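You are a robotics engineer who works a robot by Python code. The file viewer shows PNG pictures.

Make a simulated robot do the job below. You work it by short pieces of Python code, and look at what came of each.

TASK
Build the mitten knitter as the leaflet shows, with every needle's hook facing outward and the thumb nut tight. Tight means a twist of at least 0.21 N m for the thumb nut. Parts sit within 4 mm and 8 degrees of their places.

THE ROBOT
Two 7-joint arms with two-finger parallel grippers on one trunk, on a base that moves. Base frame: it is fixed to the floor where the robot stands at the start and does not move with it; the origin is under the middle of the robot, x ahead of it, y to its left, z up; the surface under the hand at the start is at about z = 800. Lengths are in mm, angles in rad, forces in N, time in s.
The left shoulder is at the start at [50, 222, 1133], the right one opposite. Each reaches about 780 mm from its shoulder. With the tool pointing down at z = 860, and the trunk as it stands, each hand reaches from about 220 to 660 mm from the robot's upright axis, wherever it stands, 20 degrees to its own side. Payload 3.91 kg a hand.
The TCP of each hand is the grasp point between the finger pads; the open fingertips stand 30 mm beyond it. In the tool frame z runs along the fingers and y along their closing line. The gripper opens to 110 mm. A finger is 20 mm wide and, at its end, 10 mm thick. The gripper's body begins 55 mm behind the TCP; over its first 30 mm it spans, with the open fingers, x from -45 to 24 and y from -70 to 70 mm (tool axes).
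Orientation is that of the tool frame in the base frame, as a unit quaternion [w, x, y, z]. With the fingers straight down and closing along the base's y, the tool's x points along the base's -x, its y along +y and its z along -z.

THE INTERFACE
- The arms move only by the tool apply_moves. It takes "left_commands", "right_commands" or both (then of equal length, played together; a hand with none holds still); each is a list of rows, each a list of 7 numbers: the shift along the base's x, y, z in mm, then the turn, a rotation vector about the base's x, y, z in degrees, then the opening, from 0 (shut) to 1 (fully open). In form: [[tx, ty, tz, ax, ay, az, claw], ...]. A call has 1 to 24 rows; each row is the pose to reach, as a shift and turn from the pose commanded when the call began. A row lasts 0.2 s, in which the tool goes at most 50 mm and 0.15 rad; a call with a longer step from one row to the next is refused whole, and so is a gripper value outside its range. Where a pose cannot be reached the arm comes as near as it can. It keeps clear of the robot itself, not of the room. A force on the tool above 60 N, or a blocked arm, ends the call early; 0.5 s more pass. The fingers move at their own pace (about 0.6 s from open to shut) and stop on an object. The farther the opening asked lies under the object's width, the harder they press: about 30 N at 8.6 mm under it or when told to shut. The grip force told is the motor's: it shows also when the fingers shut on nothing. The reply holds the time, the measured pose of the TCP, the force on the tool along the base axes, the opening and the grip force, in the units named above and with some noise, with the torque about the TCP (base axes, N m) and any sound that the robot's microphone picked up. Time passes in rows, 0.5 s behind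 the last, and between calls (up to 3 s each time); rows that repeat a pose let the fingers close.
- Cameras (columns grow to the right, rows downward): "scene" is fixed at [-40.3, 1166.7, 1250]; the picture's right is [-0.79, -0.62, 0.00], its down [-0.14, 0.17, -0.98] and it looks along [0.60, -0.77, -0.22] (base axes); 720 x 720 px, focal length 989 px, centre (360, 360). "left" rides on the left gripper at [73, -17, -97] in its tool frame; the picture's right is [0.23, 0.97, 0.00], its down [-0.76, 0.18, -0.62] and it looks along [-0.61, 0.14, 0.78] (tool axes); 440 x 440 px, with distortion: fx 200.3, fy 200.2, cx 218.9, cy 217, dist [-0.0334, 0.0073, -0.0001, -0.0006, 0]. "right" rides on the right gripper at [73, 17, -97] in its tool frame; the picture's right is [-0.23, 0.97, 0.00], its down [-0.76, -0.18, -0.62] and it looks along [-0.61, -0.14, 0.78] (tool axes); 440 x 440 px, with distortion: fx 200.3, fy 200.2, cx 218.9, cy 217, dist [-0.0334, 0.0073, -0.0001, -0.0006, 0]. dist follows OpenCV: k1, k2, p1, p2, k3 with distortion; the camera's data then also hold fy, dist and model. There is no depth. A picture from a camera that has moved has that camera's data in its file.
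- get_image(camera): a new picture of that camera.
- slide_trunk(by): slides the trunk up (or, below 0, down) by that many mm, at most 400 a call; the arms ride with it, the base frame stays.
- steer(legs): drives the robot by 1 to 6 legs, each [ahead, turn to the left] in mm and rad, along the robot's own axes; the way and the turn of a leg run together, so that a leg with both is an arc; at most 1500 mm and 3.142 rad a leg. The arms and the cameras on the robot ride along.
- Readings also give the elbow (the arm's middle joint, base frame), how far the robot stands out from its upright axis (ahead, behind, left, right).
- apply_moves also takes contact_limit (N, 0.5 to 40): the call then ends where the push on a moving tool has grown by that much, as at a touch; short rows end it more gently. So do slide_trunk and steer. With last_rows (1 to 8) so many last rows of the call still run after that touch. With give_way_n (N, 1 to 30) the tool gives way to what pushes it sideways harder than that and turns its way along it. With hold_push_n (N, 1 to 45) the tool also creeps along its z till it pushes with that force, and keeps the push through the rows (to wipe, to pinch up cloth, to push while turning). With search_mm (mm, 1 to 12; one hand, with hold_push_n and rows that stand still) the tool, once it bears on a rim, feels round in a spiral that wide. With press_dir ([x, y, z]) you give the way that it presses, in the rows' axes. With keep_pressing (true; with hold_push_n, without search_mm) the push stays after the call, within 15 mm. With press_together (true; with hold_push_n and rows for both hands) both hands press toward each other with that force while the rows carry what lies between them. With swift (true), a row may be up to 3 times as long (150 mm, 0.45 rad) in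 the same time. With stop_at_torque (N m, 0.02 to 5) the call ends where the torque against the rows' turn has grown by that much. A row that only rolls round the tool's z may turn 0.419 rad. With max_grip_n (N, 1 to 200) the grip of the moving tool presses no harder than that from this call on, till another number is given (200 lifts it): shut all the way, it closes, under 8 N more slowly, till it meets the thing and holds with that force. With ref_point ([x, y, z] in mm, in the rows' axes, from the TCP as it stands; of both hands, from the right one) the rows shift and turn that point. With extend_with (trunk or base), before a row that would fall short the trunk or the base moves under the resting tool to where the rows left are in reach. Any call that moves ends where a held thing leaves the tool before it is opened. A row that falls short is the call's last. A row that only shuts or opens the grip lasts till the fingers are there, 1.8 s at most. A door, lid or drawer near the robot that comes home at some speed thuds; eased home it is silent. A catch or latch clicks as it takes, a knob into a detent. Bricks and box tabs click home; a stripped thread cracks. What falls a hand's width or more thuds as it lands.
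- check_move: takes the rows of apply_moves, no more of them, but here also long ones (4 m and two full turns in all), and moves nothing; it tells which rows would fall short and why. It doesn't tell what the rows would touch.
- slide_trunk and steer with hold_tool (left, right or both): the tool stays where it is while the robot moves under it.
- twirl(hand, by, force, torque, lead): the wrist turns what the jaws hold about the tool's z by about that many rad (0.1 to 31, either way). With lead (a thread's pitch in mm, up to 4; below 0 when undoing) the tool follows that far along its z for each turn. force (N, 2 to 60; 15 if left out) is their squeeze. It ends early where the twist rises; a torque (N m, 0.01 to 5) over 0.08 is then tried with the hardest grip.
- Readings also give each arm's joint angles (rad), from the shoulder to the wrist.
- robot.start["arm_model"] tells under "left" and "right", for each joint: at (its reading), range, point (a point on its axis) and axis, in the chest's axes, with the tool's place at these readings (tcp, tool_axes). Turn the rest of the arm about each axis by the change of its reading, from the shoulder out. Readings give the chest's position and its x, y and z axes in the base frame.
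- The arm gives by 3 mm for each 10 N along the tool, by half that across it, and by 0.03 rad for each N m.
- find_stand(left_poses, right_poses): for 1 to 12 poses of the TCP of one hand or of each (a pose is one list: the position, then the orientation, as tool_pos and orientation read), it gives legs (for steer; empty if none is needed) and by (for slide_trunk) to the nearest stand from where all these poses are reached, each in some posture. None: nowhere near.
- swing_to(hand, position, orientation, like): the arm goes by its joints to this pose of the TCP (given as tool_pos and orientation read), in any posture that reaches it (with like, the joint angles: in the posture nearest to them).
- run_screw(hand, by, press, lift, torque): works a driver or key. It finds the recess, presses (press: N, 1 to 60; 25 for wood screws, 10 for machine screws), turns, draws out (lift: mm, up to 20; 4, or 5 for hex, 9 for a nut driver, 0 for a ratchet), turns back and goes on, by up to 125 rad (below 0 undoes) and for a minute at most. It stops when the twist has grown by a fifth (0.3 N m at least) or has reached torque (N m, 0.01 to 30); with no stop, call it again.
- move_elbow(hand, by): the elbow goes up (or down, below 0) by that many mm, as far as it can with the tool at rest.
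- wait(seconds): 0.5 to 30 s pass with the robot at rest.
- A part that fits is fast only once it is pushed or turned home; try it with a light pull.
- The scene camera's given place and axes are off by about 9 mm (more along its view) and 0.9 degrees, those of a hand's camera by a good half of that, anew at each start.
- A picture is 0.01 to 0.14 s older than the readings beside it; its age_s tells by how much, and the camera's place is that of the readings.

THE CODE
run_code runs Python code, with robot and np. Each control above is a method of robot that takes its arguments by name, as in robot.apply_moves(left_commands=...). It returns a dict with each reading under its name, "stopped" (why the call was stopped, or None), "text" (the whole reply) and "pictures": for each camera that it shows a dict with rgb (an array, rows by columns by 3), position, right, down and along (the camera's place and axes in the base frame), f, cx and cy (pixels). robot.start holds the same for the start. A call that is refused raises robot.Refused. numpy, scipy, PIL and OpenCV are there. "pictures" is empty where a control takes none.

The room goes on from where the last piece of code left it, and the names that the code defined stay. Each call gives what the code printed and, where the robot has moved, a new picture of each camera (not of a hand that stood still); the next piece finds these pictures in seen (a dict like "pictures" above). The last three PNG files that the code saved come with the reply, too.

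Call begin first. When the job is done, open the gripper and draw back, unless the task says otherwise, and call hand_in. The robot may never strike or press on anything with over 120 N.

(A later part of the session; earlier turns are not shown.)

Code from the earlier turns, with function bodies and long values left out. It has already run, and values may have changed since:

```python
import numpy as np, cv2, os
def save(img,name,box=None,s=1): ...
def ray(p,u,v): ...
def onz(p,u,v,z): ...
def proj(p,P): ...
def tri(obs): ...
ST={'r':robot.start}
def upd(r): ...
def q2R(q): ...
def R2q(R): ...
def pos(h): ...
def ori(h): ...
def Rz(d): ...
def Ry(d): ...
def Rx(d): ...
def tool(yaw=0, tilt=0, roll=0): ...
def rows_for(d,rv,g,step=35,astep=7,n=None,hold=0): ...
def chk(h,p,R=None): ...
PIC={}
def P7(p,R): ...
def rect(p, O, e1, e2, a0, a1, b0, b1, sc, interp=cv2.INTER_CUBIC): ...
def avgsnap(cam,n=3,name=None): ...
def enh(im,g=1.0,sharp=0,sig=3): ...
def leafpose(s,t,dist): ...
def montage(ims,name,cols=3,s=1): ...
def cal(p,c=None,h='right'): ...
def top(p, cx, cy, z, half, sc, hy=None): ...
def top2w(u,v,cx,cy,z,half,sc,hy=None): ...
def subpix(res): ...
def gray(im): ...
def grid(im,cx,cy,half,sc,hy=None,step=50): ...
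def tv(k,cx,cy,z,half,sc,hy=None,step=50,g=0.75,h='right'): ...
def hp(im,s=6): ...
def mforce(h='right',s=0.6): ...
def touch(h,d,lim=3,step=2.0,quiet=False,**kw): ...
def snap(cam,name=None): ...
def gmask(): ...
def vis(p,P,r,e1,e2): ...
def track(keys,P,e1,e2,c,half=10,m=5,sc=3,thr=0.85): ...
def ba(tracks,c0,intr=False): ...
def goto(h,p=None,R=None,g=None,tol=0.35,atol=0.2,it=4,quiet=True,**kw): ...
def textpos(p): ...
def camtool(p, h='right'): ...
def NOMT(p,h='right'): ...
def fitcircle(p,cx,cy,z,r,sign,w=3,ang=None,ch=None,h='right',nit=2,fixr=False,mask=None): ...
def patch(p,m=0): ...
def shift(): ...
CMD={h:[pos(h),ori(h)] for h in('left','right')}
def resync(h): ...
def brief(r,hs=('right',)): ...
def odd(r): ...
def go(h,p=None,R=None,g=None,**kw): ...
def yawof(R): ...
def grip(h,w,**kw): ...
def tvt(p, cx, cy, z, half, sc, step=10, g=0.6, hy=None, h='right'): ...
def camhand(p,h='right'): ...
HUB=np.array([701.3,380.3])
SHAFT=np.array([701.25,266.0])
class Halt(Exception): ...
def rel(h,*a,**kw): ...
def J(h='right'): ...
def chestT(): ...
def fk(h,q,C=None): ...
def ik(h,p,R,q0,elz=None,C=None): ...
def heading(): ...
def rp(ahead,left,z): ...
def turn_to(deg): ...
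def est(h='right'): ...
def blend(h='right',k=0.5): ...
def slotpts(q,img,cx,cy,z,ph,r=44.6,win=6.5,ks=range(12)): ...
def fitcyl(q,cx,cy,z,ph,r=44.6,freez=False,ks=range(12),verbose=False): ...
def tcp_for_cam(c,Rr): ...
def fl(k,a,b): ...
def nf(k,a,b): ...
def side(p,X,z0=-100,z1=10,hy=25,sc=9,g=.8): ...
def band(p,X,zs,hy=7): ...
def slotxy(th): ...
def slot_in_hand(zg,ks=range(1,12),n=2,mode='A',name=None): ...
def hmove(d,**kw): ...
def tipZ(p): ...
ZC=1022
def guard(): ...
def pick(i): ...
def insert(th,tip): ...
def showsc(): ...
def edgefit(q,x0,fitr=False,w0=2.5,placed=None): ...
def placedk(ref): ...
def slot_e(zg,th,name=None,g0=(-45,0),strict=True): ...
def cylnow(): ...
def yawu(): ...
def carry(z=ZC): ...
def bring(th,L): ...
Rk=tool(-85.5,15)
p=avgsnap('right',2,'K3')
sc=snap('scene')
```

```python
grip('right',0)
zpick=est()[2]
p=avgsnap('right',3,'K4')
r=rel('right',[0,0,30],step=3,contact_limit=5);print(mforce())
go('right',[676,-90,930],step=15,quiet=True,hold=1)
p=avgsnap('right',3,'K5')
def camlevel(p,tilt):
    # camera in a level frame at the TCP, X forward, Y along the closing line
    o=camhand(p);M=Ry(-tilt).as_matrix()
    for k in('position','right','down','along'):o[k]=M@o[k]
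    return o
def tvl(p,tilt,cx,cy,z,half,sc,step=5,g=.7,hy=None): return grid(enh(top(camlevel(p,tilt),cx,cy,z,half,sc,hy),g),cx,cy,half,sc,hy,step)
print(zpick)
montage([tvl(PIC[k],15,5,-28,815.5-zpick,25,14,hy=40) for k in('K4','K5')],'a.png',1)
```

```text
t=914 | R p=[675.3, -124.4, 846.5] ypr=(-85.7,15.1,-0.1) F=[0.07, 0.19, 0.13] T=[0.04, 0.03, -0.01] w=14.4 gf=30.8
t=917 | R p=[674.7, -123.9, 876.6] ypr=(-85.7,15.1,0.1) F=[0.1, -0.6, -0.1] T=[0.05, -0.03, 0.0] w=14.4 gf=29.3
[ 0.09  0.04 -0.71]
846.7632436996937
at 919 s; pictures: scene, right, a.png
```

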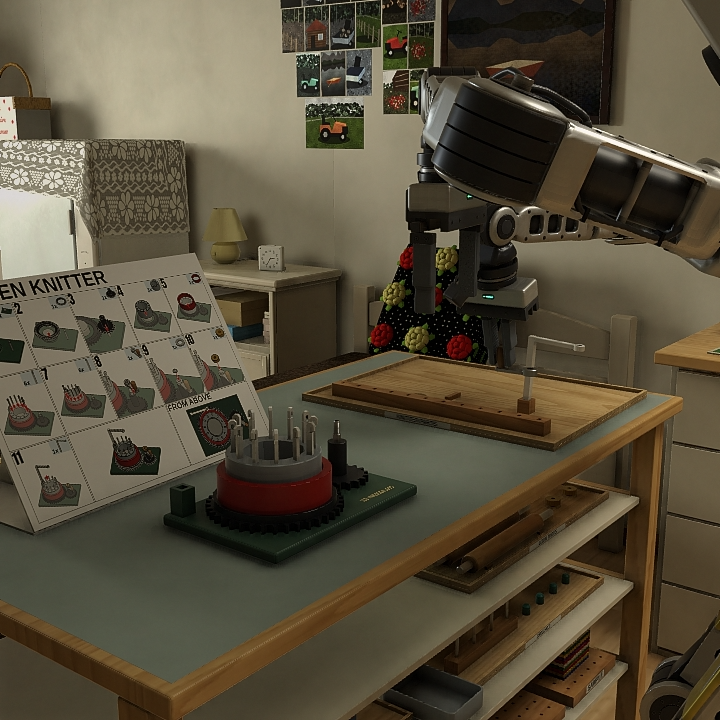

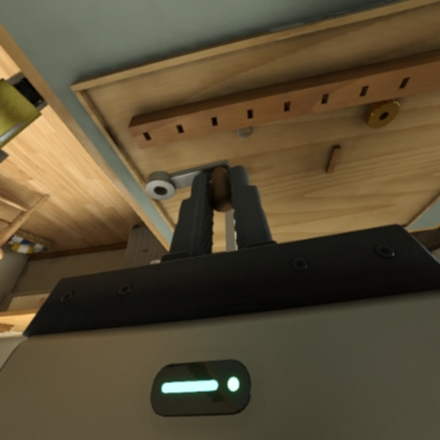

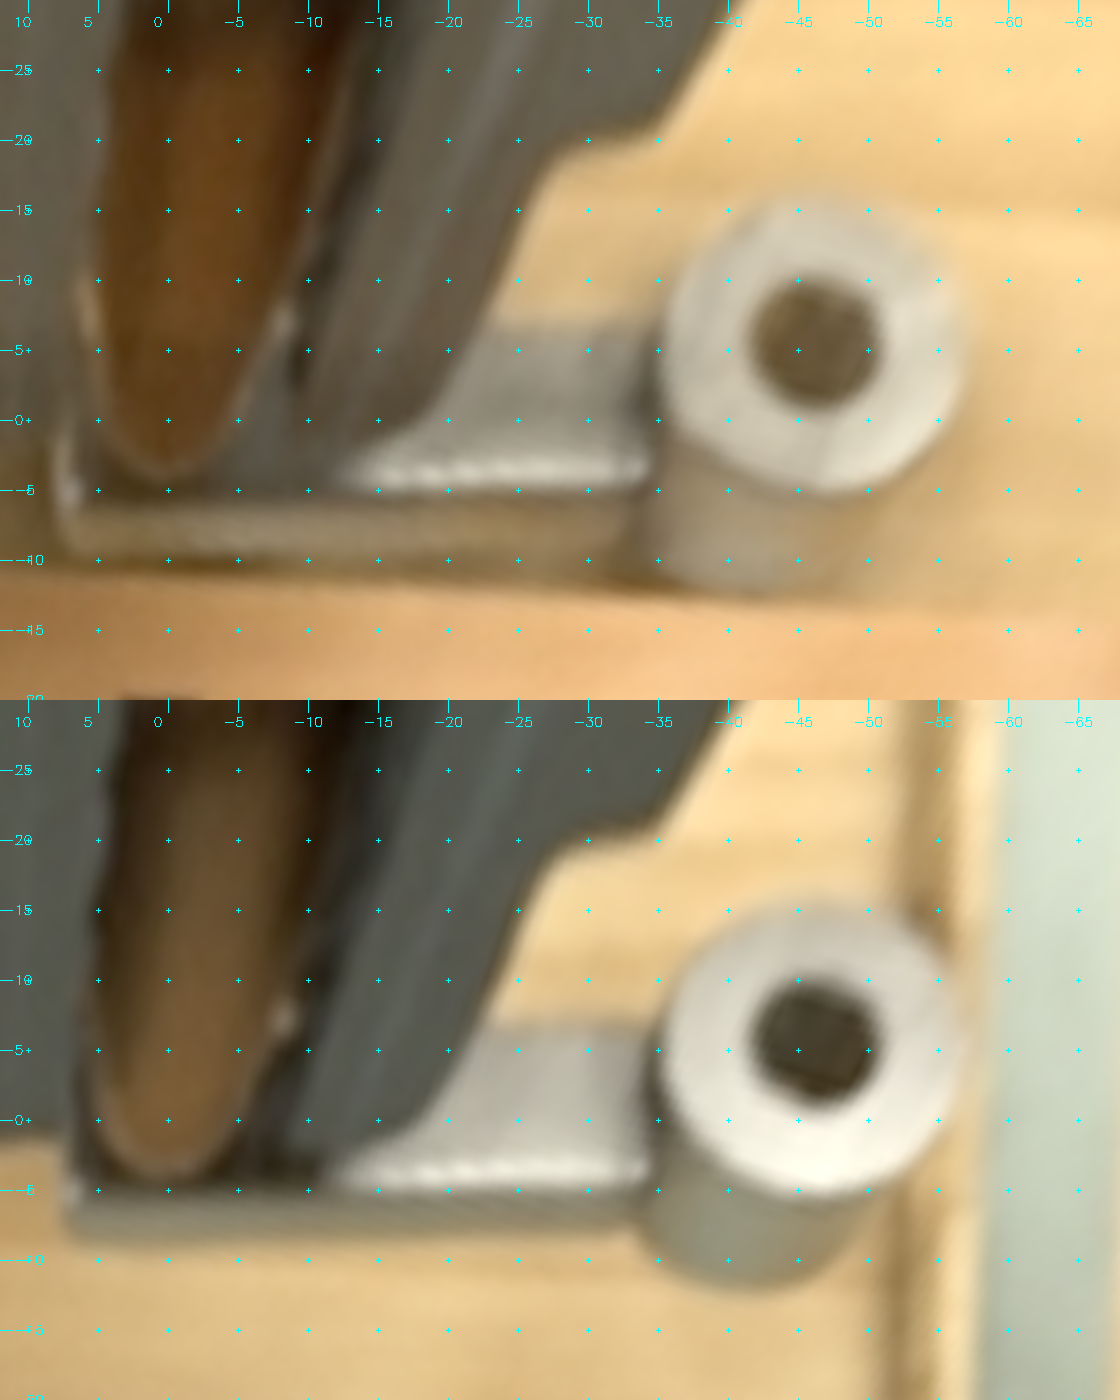

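```python
go('right',[680,-85,1010],step=20,quiet=True)
go('right',rp(480,-170,1010),tool(25,15),quiet=True,astep=7)
turn_to(56)
Yk=139.8;offk=np.array([5.6,-46.3,0]);Pk=np.r_[SHAFT,0]-Rz(Yk).apply(offk);print(Pk)
Ph=Pk+Rz(Yk).apply([22,0,0])
go('right',[Pk[0],Pk[1],1000],tool(Yk,15),quiet=True,hold=1);print(blend(k=.7));J()
go('right',[Ph[0],Ph[1],945],step=8,quiet=True,hold=2);print(blend(k=.5))
p=avgsnap('right',3,'K6')
print(edgefit(cal(p),np.array([HUB[0],HUB[1],885,17.]),w0=3.5,placed=list(range(12))),est(),NOMT(p)[1])
montage([tv(p,SHAFT[0],SHAFT[1],891.5,25,14,step=5,g=.6),tvl(p,15,-5,-46,-31.3,25,14)],'a.png',2)
```

```text
heading 56.8 [218.6, -0.6, 1150.1] R [621.3, 308.6, 1011.1]
[675.64 227.02   0.  ]
[ 0.94  1.09 -0.84]
q [1.595, 1.096, -1.492, 1.796, 1.784, -1.471, -0.745] elbow [727.9, -88.9, 1152.8] chest [218.7, -0.7, 1150.1]
[-0.81 -0.89  1.68]
[699.29 379.24 885.66   8.79   0.14  62.     8.  ] [658.03 240.33 946.68] [657.27 240.36 946.97]
at 931 s; pictures: scene, right, left, a.png
```

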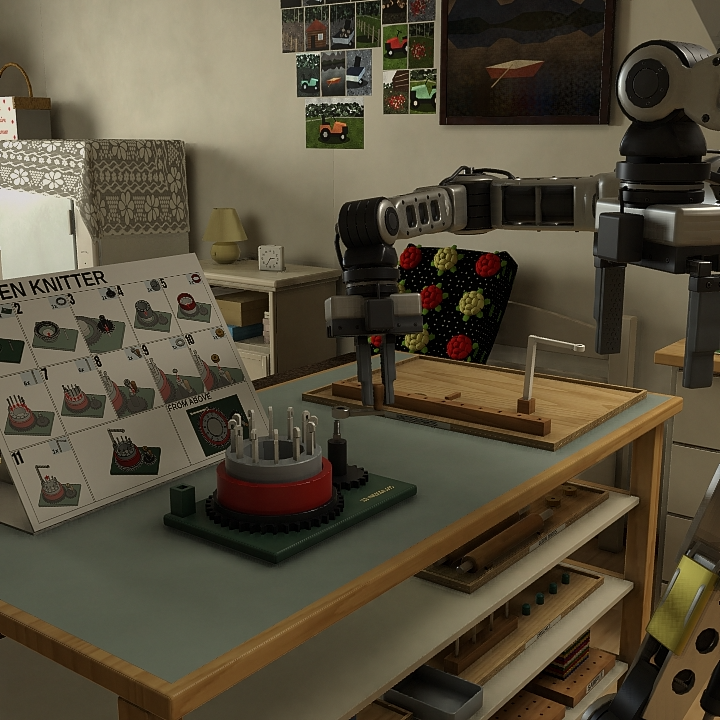

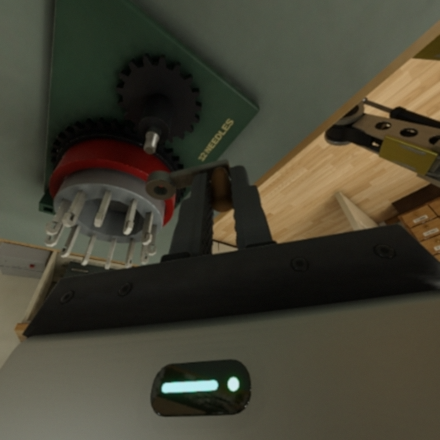

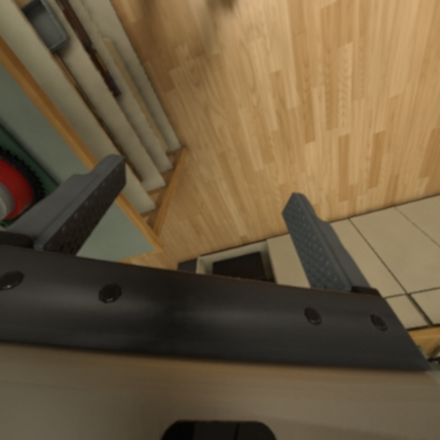

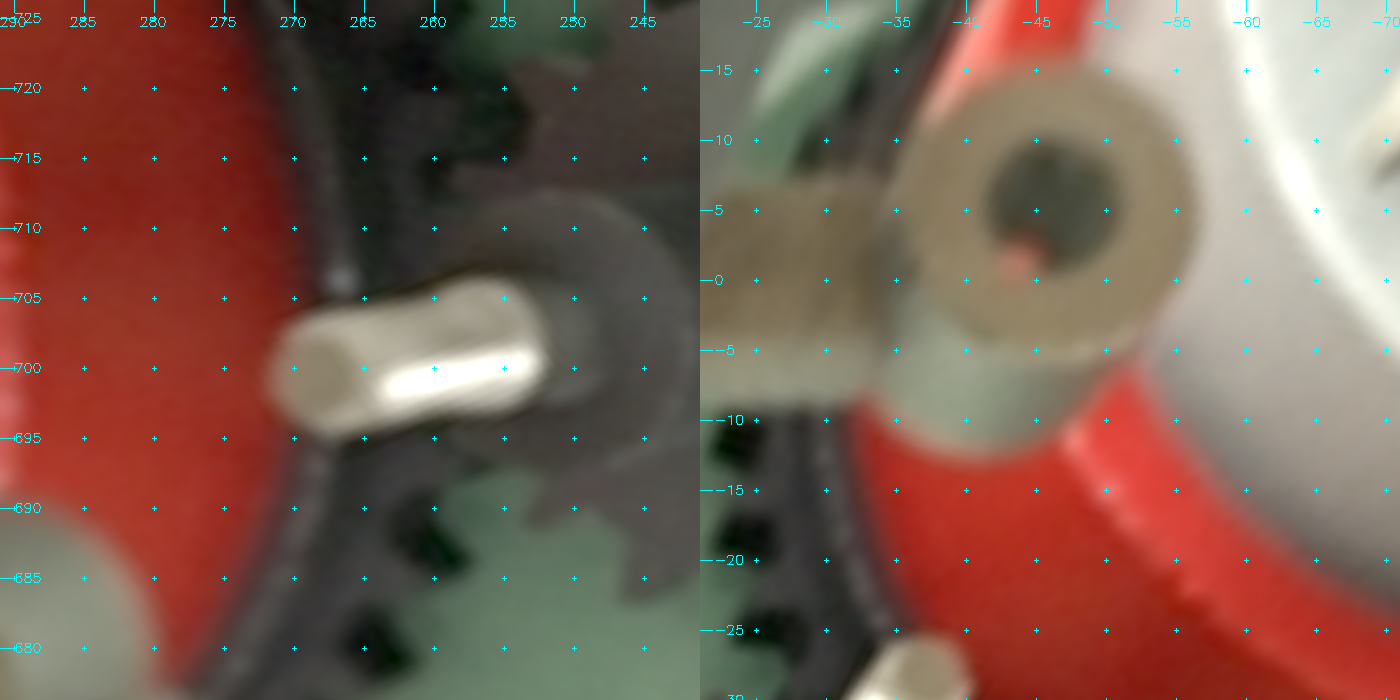

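```python
go('right',[Pk[0]-0.3,Pk[1]+0.5,939],step=6,quiet=True,hold=2);print(est(),CMD['right'][0])
p=avgsnap('right',3,'K7')
r=rel('right',[0,0,-12],step=0.7,contact_limit=2);print(mforce(),ST['r']['right_torque'],est())
p=avgsnap('right',3,'K8')
montage([tvl(PIC[k],15,-5,-44,-31.3,25,14) for k in('K7','K8')],'a.png',2)
sc=snap('scene');save(enh(sc['rgb'],.6),'c.png',(310,380,410,480),8)
```

```text
[675.46 225.95 939.34] [675.34 227.52 939.  ]
t=936 | R p=[674.1, 227.6, 928.2] ypr=(139.6,15.2,0.1) F=[0.7, -0.2, -0.6] T=[-0.01, 0.03, -0.01] w=14.4 gf=30.3
[ 0.16 -0.21 -0.41] [-0.05, 0.0, 0.0] [674.22 227.55 927.58]
at 937 s; pictures: scene, right, a.png, c.png
```

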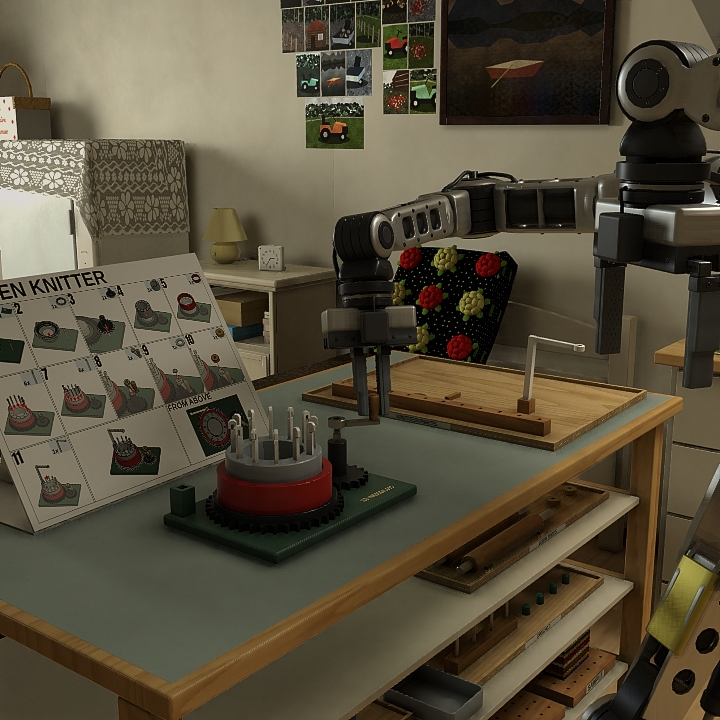

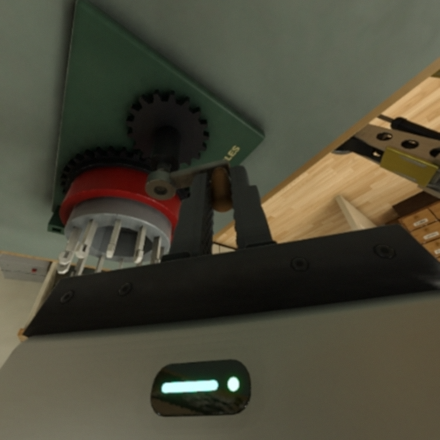

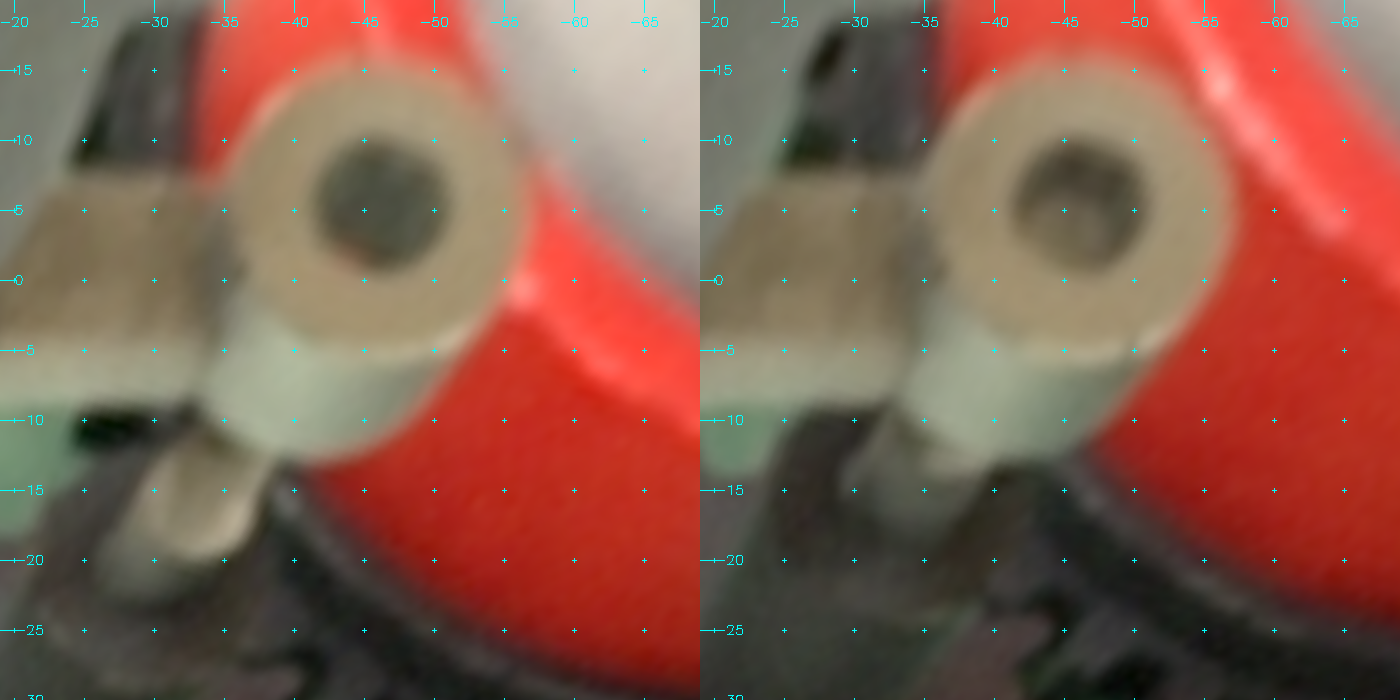

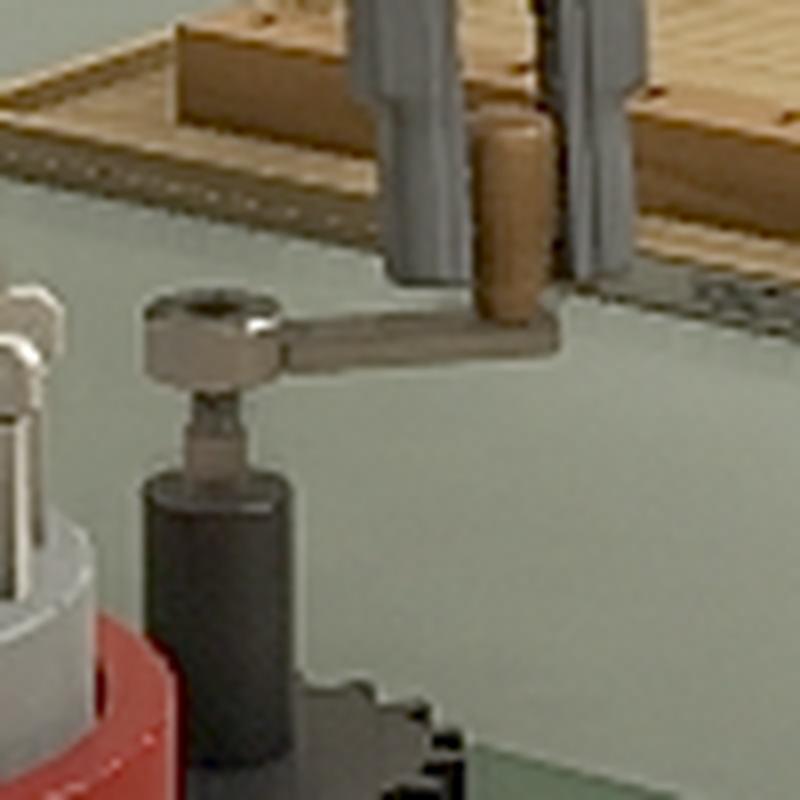

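```python
r=rel('right',[0,0,-22],step=1,contact_limit=2.5);print(mforce(),ST['r']['right_torque'],est())
p=avgsnap('right',3,'K9')
montage([tvl(PIC[k],15,-5,-44,-31.3,25,14) for k in('K9',)],'a.png',1)
sc=snap('scene');save(enh(sc['rgb'],.6),'c.png',(310,380,410,480),8)
```

```text
t=940 | R p=[675.2, 227.7, 917.0] ypr=(139.8,15.2,-0.1) F=[0.4, 0.6, 0.0] T=[0.03, 0.02, 0.03] w=14.4 gf=30.8 || stopped in row 13 (right hand): the force on the tool changed by as much as was asked; the commanded pose now lies on the row's line, as far along as the tool got
[ 0.65  0.58 -0.94] [0.05, -0.06, -0.02] [675.03 227.33 917.15]
at 940 s; pictures: scene, right, a.png, c.png
```

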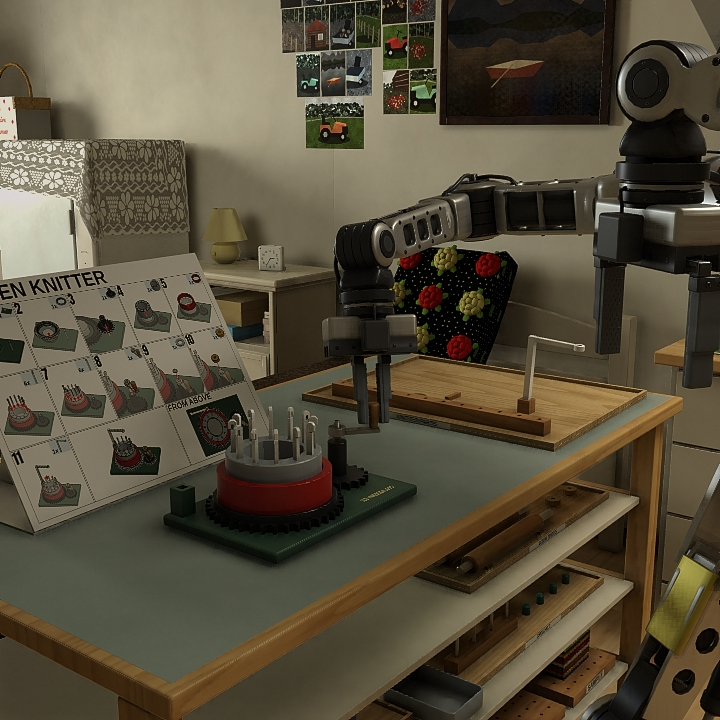

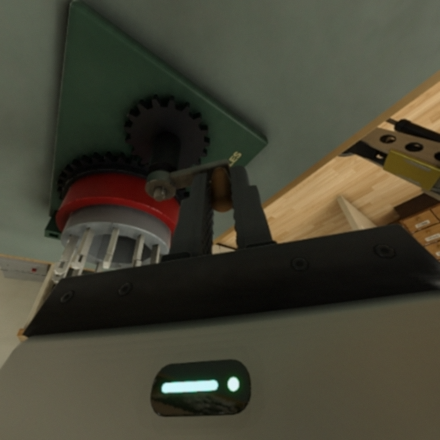

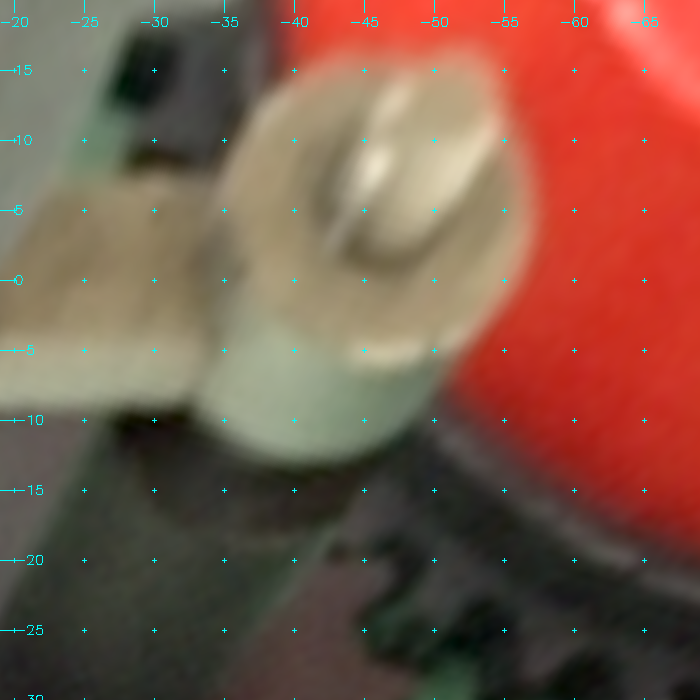

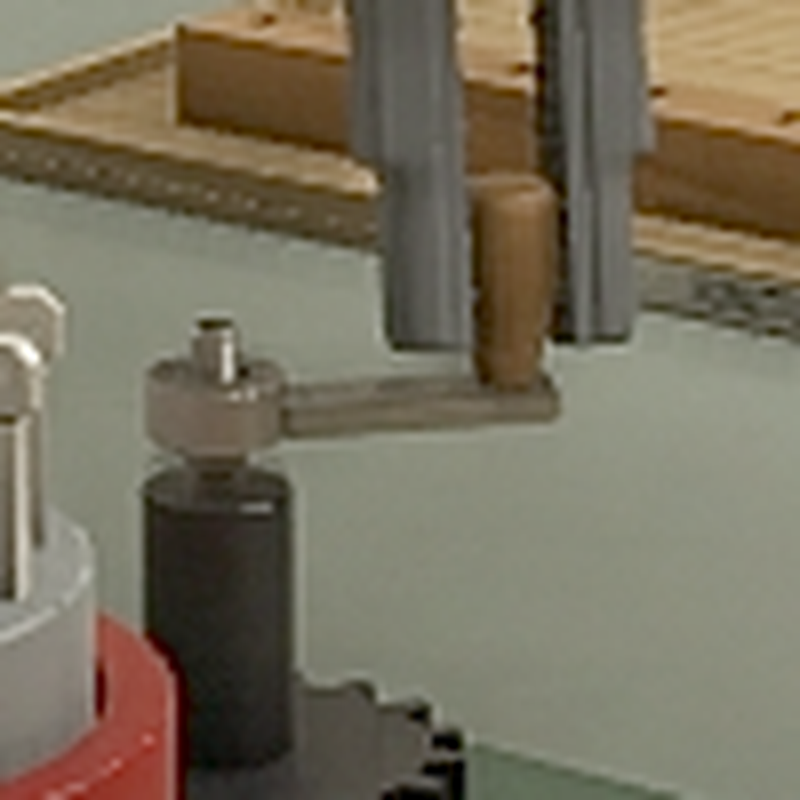

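```python
rel('right',[0.6,0.5,0],hold=2)
r=rel('right',[0,0,-12],step=0.7,contact_limit=3.5);print(mforce(),ST['r']['right_torque'],est())
sc=snap('scene');save(enh(sc['rgb'],.6),'c.png',(310,380,410,480),8)
```

```text
t=941 | R p=[675.4, 227.7, 917.5] ypr=(139.9,15.2,0.0) F=[-0.15, 2.11, 0.28] T=[0.07, 0.0, 0.06] w=14.4 gf=30.0
t=944 | R p=[676.1, 226.8, 908.9] ypr=(139.9,15.1,0.1) F=[-0.6, 0.3, -1.0] T=[-0.02, 0.05, 0.08] w=14.4 gf=30.3 || stopped in row 13 (right hand): the force on the tool changed by as much as was asked; the commanded pose now lies on the row's line, as far along as the tool got
[-1.12  0.15 -0.93] [-0.01, 0.01, 0.01] [675.77 227.41 909.96]
at 945 s; pictures: scene, right, c.png
```

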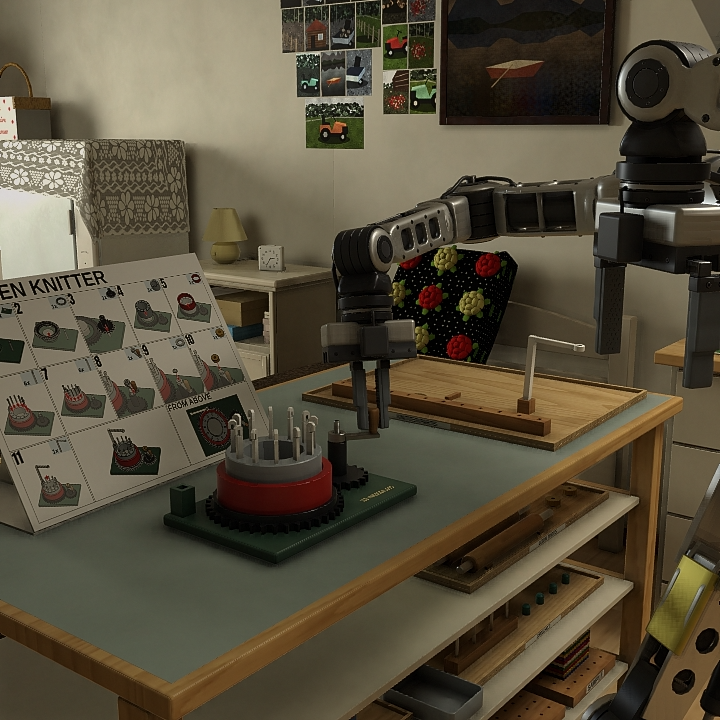

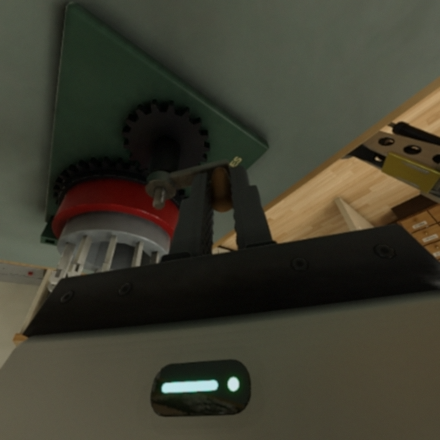

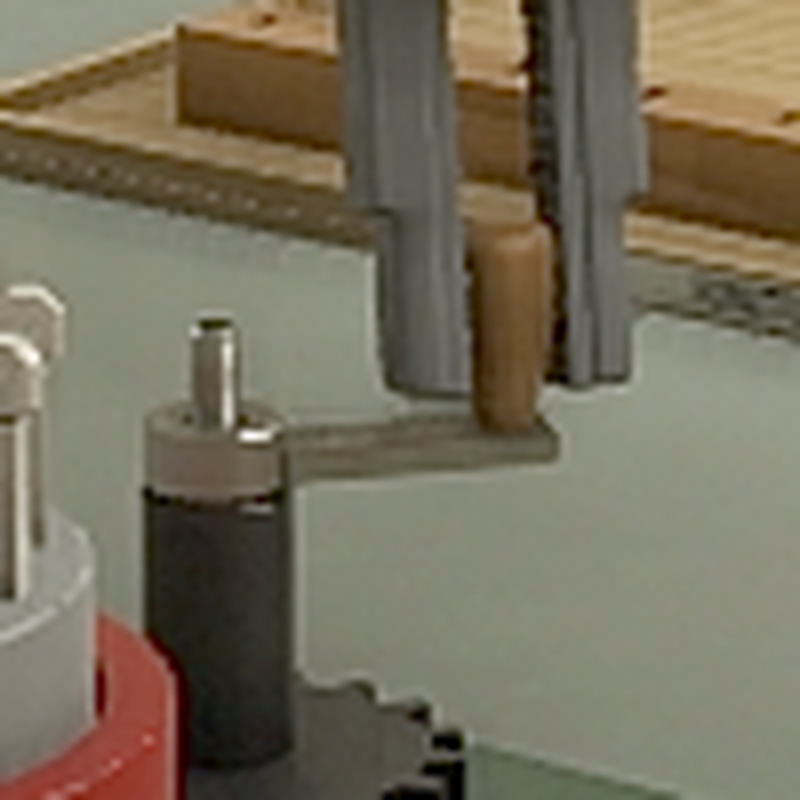

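```python
grip('right',26,quiet=True)
r=rel('right',[0,0,40],step=5,contact_limit=3,quiet=True)
go('right',[690,250,990],tool(100,0),quiet=True)
go('right',[720,265,975],tool(40,0),g=1,quiet=True,hold=2);blend(k=.6)
p=avgsnap('right',3,'K10')
save(tv(p,690,255,873,50,8,step=10,g=.6),'a.png')
carry(1010);turn_to(15)
go('right',[705,-115,1000],tool(-30,0),g=30/110,quiet=True);
go('right',[705.5,-112,960],tool(-88,0),quiet=True,hold=1);blend(k=.7);J()
r=go('right',[705.5,-118.5,868],step=4,contact_limit=3);blend(k=.5)
p=avgsnap('right',3,'W0')
save(tvt(p,0,0,807.2-est()[2],25,14,step=5),'b.png')
```

```text
heading 14.2 [218.5, -0.3, 1150.1] R [723.4, -50.2, 1009.9]
q [1.422, 0.887, -1.377, 1.801, 1.496, -1.669, 2.691] elbow [567.0, -365.3, 1121.7] chest [218.6, -0.6, 1150.1]
t=966 | R p=[706.5, -119.4, 869.3] ypr=(-88.1,-0.0,0.0) F=[0.5, 0.3, -0.3] T=[-0.02, -0.02, 0.0] w=30.0 gf=0.1
at 966 s; pictures: scene, right, left, a.png, b.png
```

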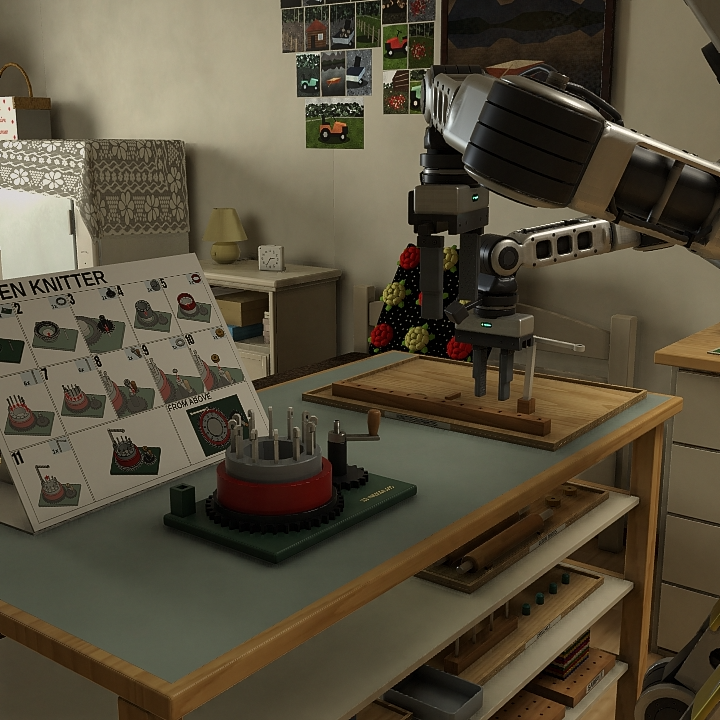

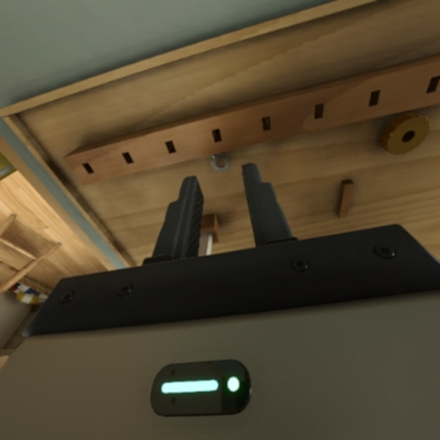

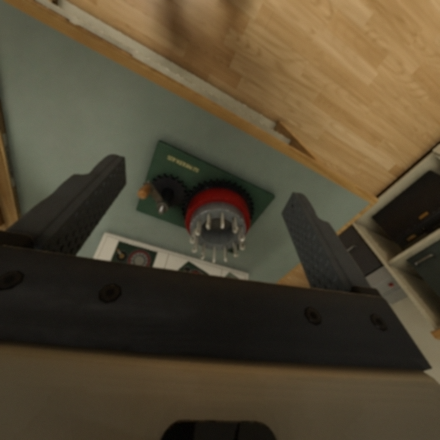

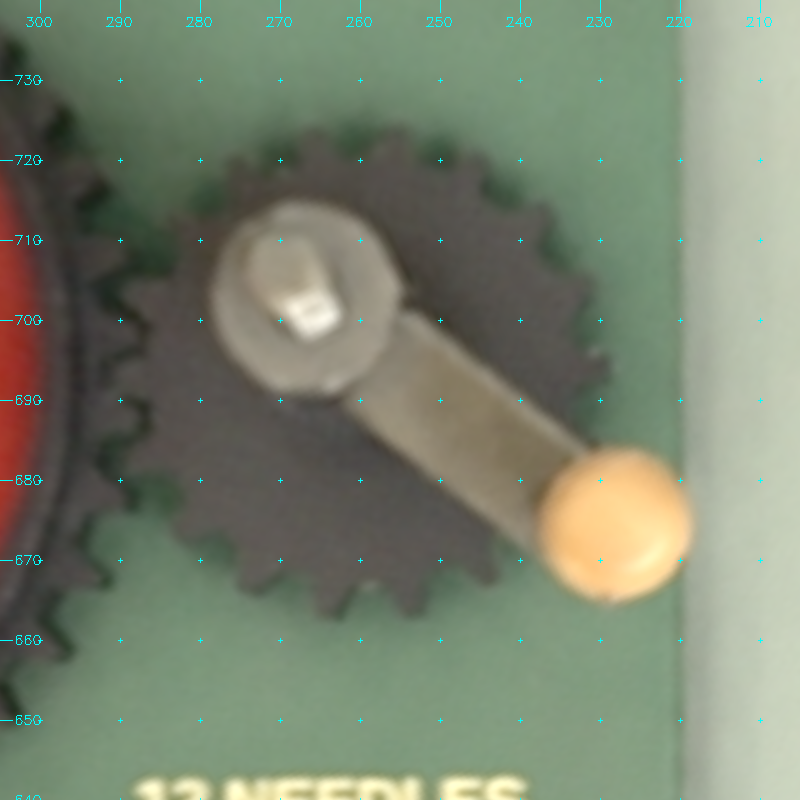

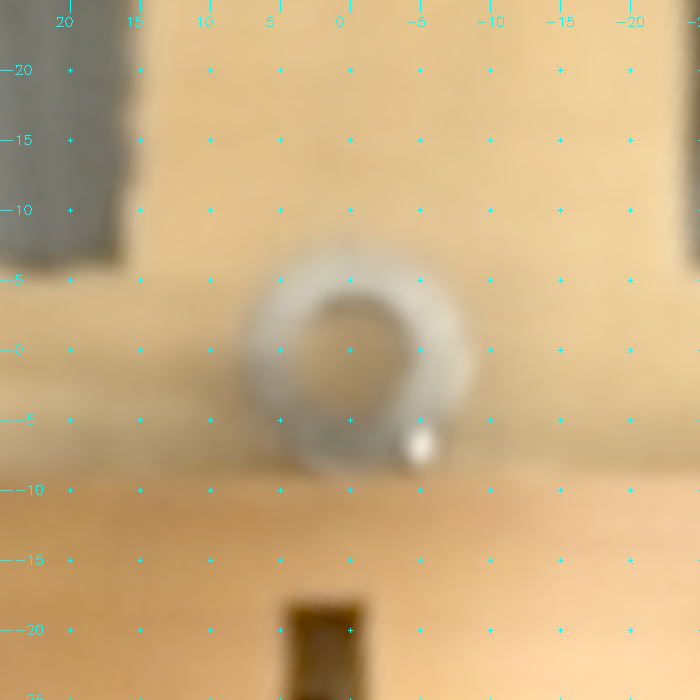

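```python
hmove([-0.6,-0.3,-24],step=4,contact_limit=3,quiet=True)
r=rel('right',[0,0,-12],step=0.7,contact_limit=2);print(mforce(),est());zf=est()[2]
r=rel('right',[0,0,-0.5],hold=2)
p=avgsnap('right',3,'W1')
r=grip('right',0)
p=avgsnap('right',3,'W2')
r=rel('right',[0,0,12],step=2,hold=2)
p=avgsnap('right',3,'W3')
montage([tvt(PIC[k],0,0,-28.6,20,13,step=5) for k in('W1','W2','W3')],'b.png',3)
```

```text
t=972 | R p=[704.6, -118.0, 836.2] ypr=(-88.1,0.0,0.2) F=[0.4, 0.6, 0.3] T=[-0.04, -0.02, 0.0] w=30.1 gf=0.3 || stopped in row 15 (right hand): the force on the tool changed by as much as was asked; the commanded pose now lies on the row's line, as far along as the tool got
[-0.05  0.58  0.32] [ 705.97 -117.97  836.43]
t=973 | R p=[706.8, -116.9, 836.1] ypr=(-88.2,-0.0,0.0) F=[-0.24, 0.21, 0.23] T=[0.0, -0.01, -0.02] w=30.0 gf=0.1
t=974 | R p=[706.8, -116.7, 836.2] ypr=(-88.1,0.0,0.2) F=[0.07, 0.09, 0.35] T=[0.02, -0.01, -0.01] w=13.8 gf=29.9
t=976 | R p=[705.1, -118.8, 848.8] ypr=(-88.2,-0.1,0.1) F=[-0.02, 0.04, 0.11] T=[-0.01, 0.0, -0.01] w=13.8 gf=29.6
at 976 s; pictures: scene, right, b.png
```

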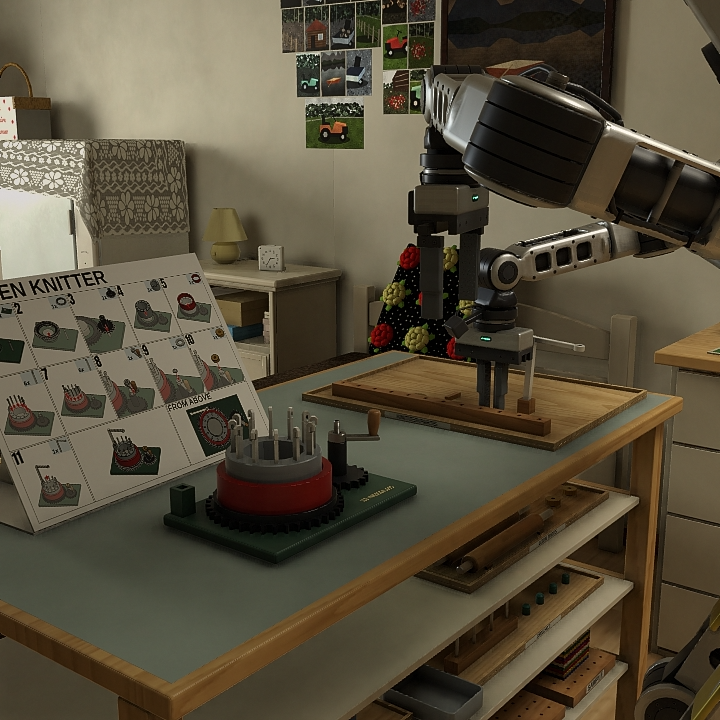

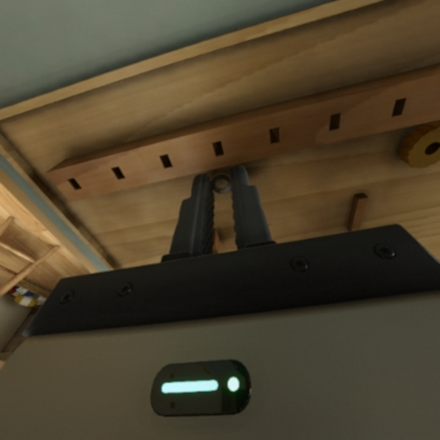

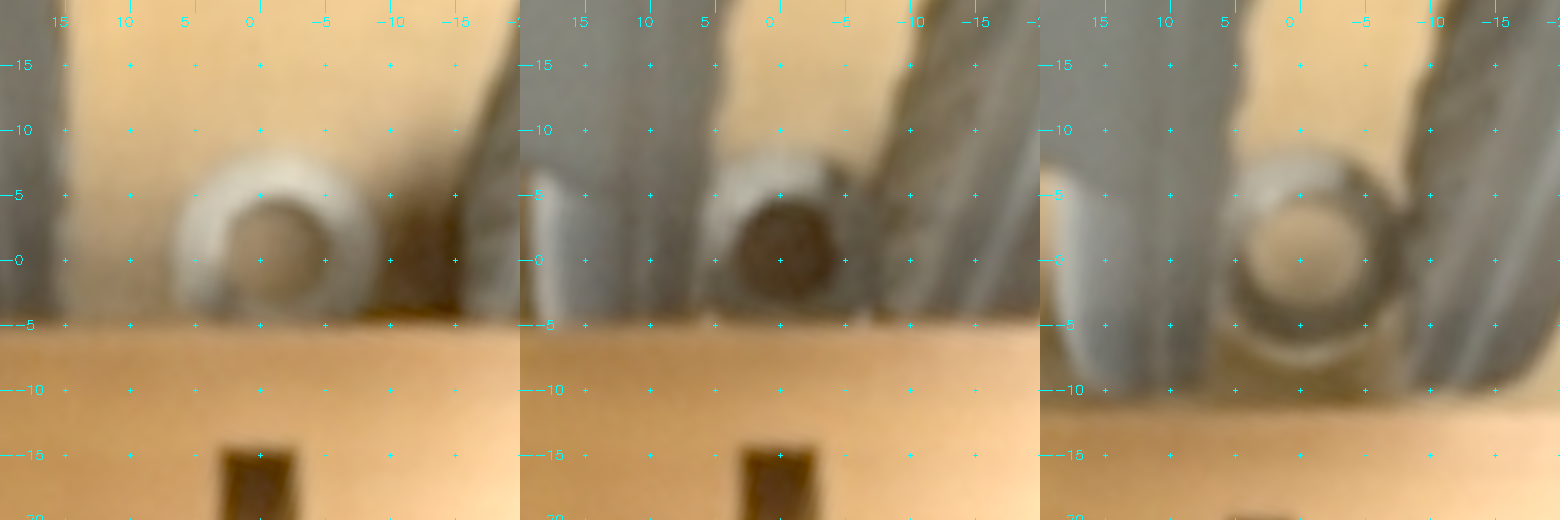

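```python
go('right',[706,-110,900],step=10,quiet=True)
go('right',[706,-100,1000],step=20,quiet=True)
go('right',rp(480,-170,1000),tool(20,0),quiet=True,astep=7)
turn_to(56)
Yw=60;offw=np.array([0.6,-0.4,0]);Pw=np.r_[SHAFT,0]-Rz(Yw).apply(offw)
go('right',[Pw[0],Pw[1],975],tool(Yw,0),quiet=True,hold=1);print(blend(k=.7))
Ph=Pw+Rz(Yw).apply([14,0,0])
go('right',[Ph[0],Ph[1],928],step=6,quiet=True,hold=2);print(blend(k=.5))
p=avgsnap('right',4,'W4');z=est()[2];print(z)
montage([tvt(p,-12,0,zz,22,12,step=5) for zz in(-28.6,893-z,878-z)],'a.png',3)
```

```text
heading 56.3 [216.1, -0.4, 1151.1] R [624.9, 303.5, 999.2]
[0.08 0.5  1.44]
[-0.23 -0.78  0.01]
928.0065860619814
at 988 s; pictures: scene, right, left, a.png
```

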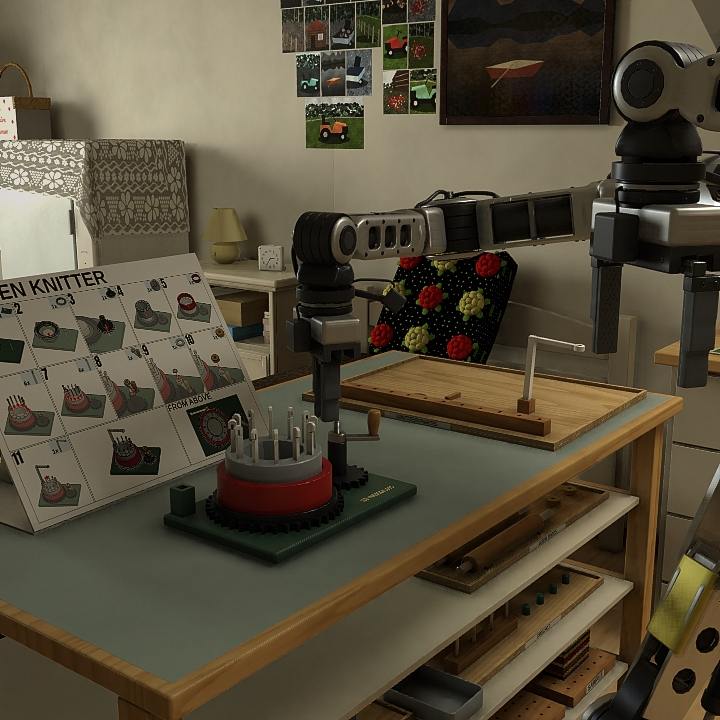

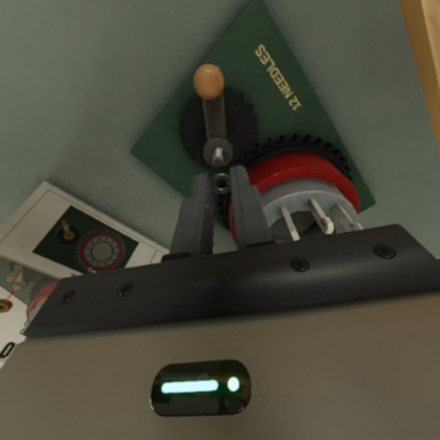

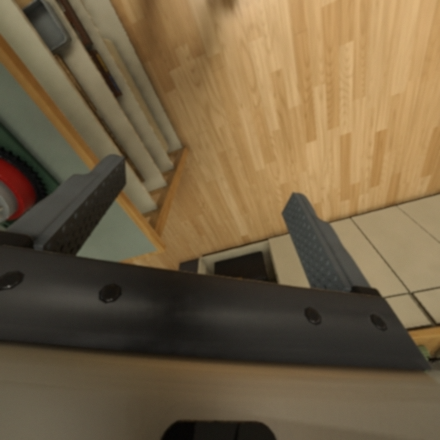

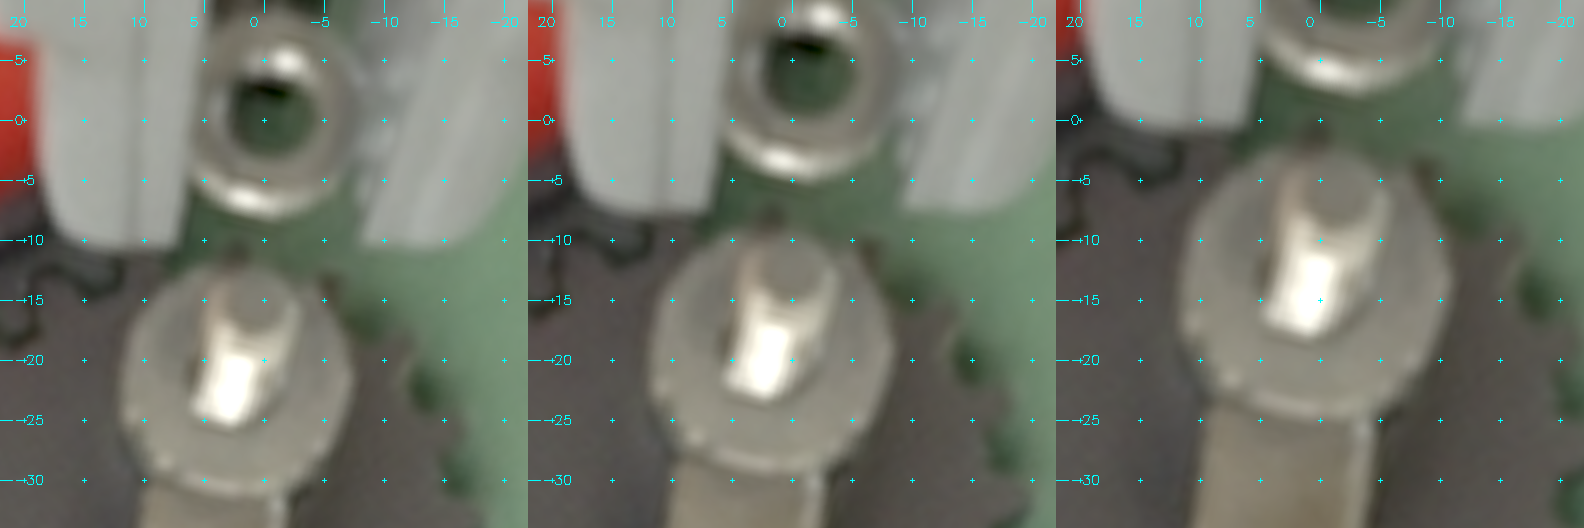

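```python
hmove([-13.6,0.7,-1.5],step=3,quiet=True,hold=2)
p=avgsnap('right',4,'W5');z=est()[2];print(z)
montage([tvt(p,-6,0,zz,22,12,step=5) for zz in(-28.6,893-z,878-z)],'a.png',3)
```

```text
926.584683820608
at 990 s; pictures: scene, right, a.png
```

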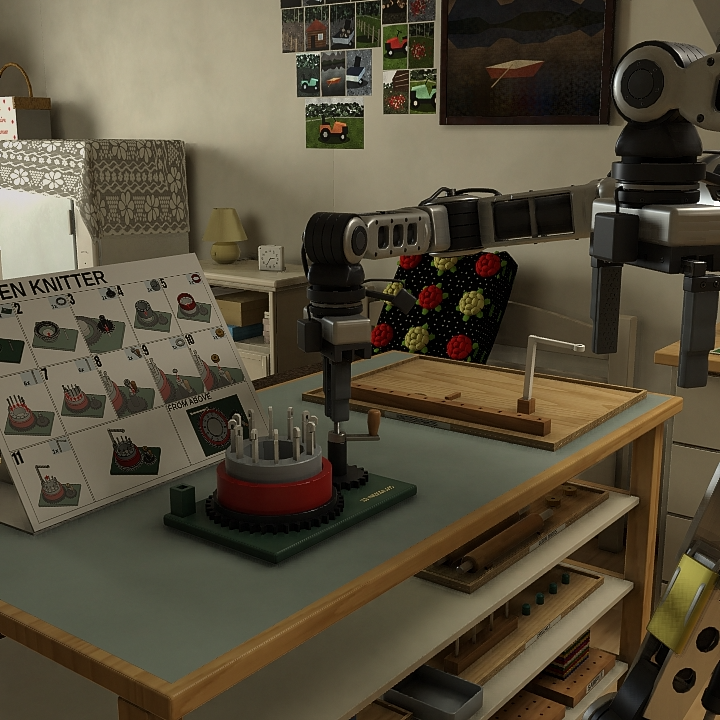

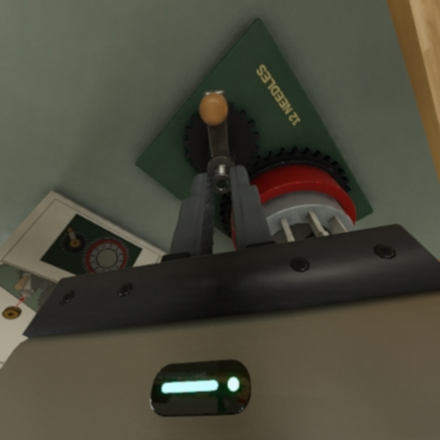

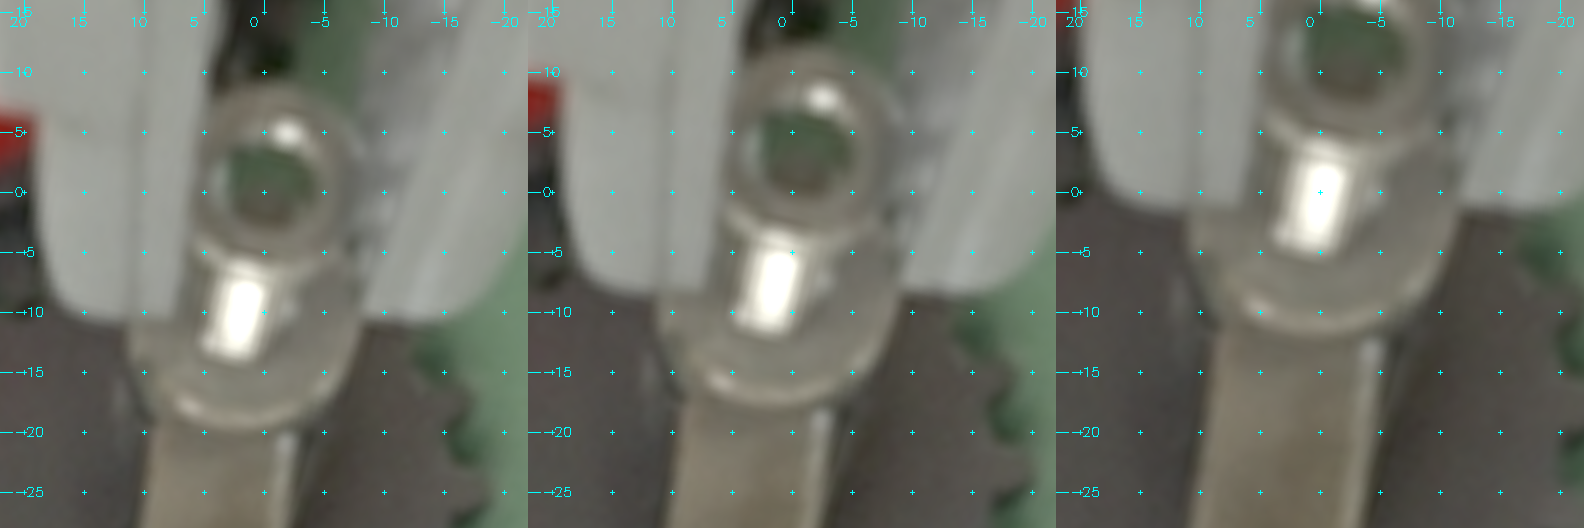

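```python
hmove([-0.6,0.1,0],quiet=True,hold=1)
r=rel('right',[0,0,-21],step=0.9,contact_limit=2);print(mforce(),ST['r']['right_torque'],est())
p=avgsnap('right',4,'W6');z=est()[2]
montage([tvt(p,-2,0,zz,22,12,step=5) for zz in(-28.6,878-z)],'a.png',2)
sc=snap('scene');save(enh(sc['rgb'],.6),'c.png',(310,380,410,480),8)
```

```text
t=996 | R p=[699.4, 265.1, 908.0] ypr=(59.8,-0.1,-0.2) F=[-0.8, -0.5, 0.3] T=[0.03, -0.02, -0.06] w=13.8 gf=29.4 || stopped in row 24 (right hand): the force on the tool changed by as much as was asked; the commanded pose now lies on the row's line, as far along as the tool got
[-0.19 -0.06  0.59] [0.0, 0.0, -0.04] [699.25 264.92 908.25]
at 996 s; pictures: scene, right, a.png, c.png
```

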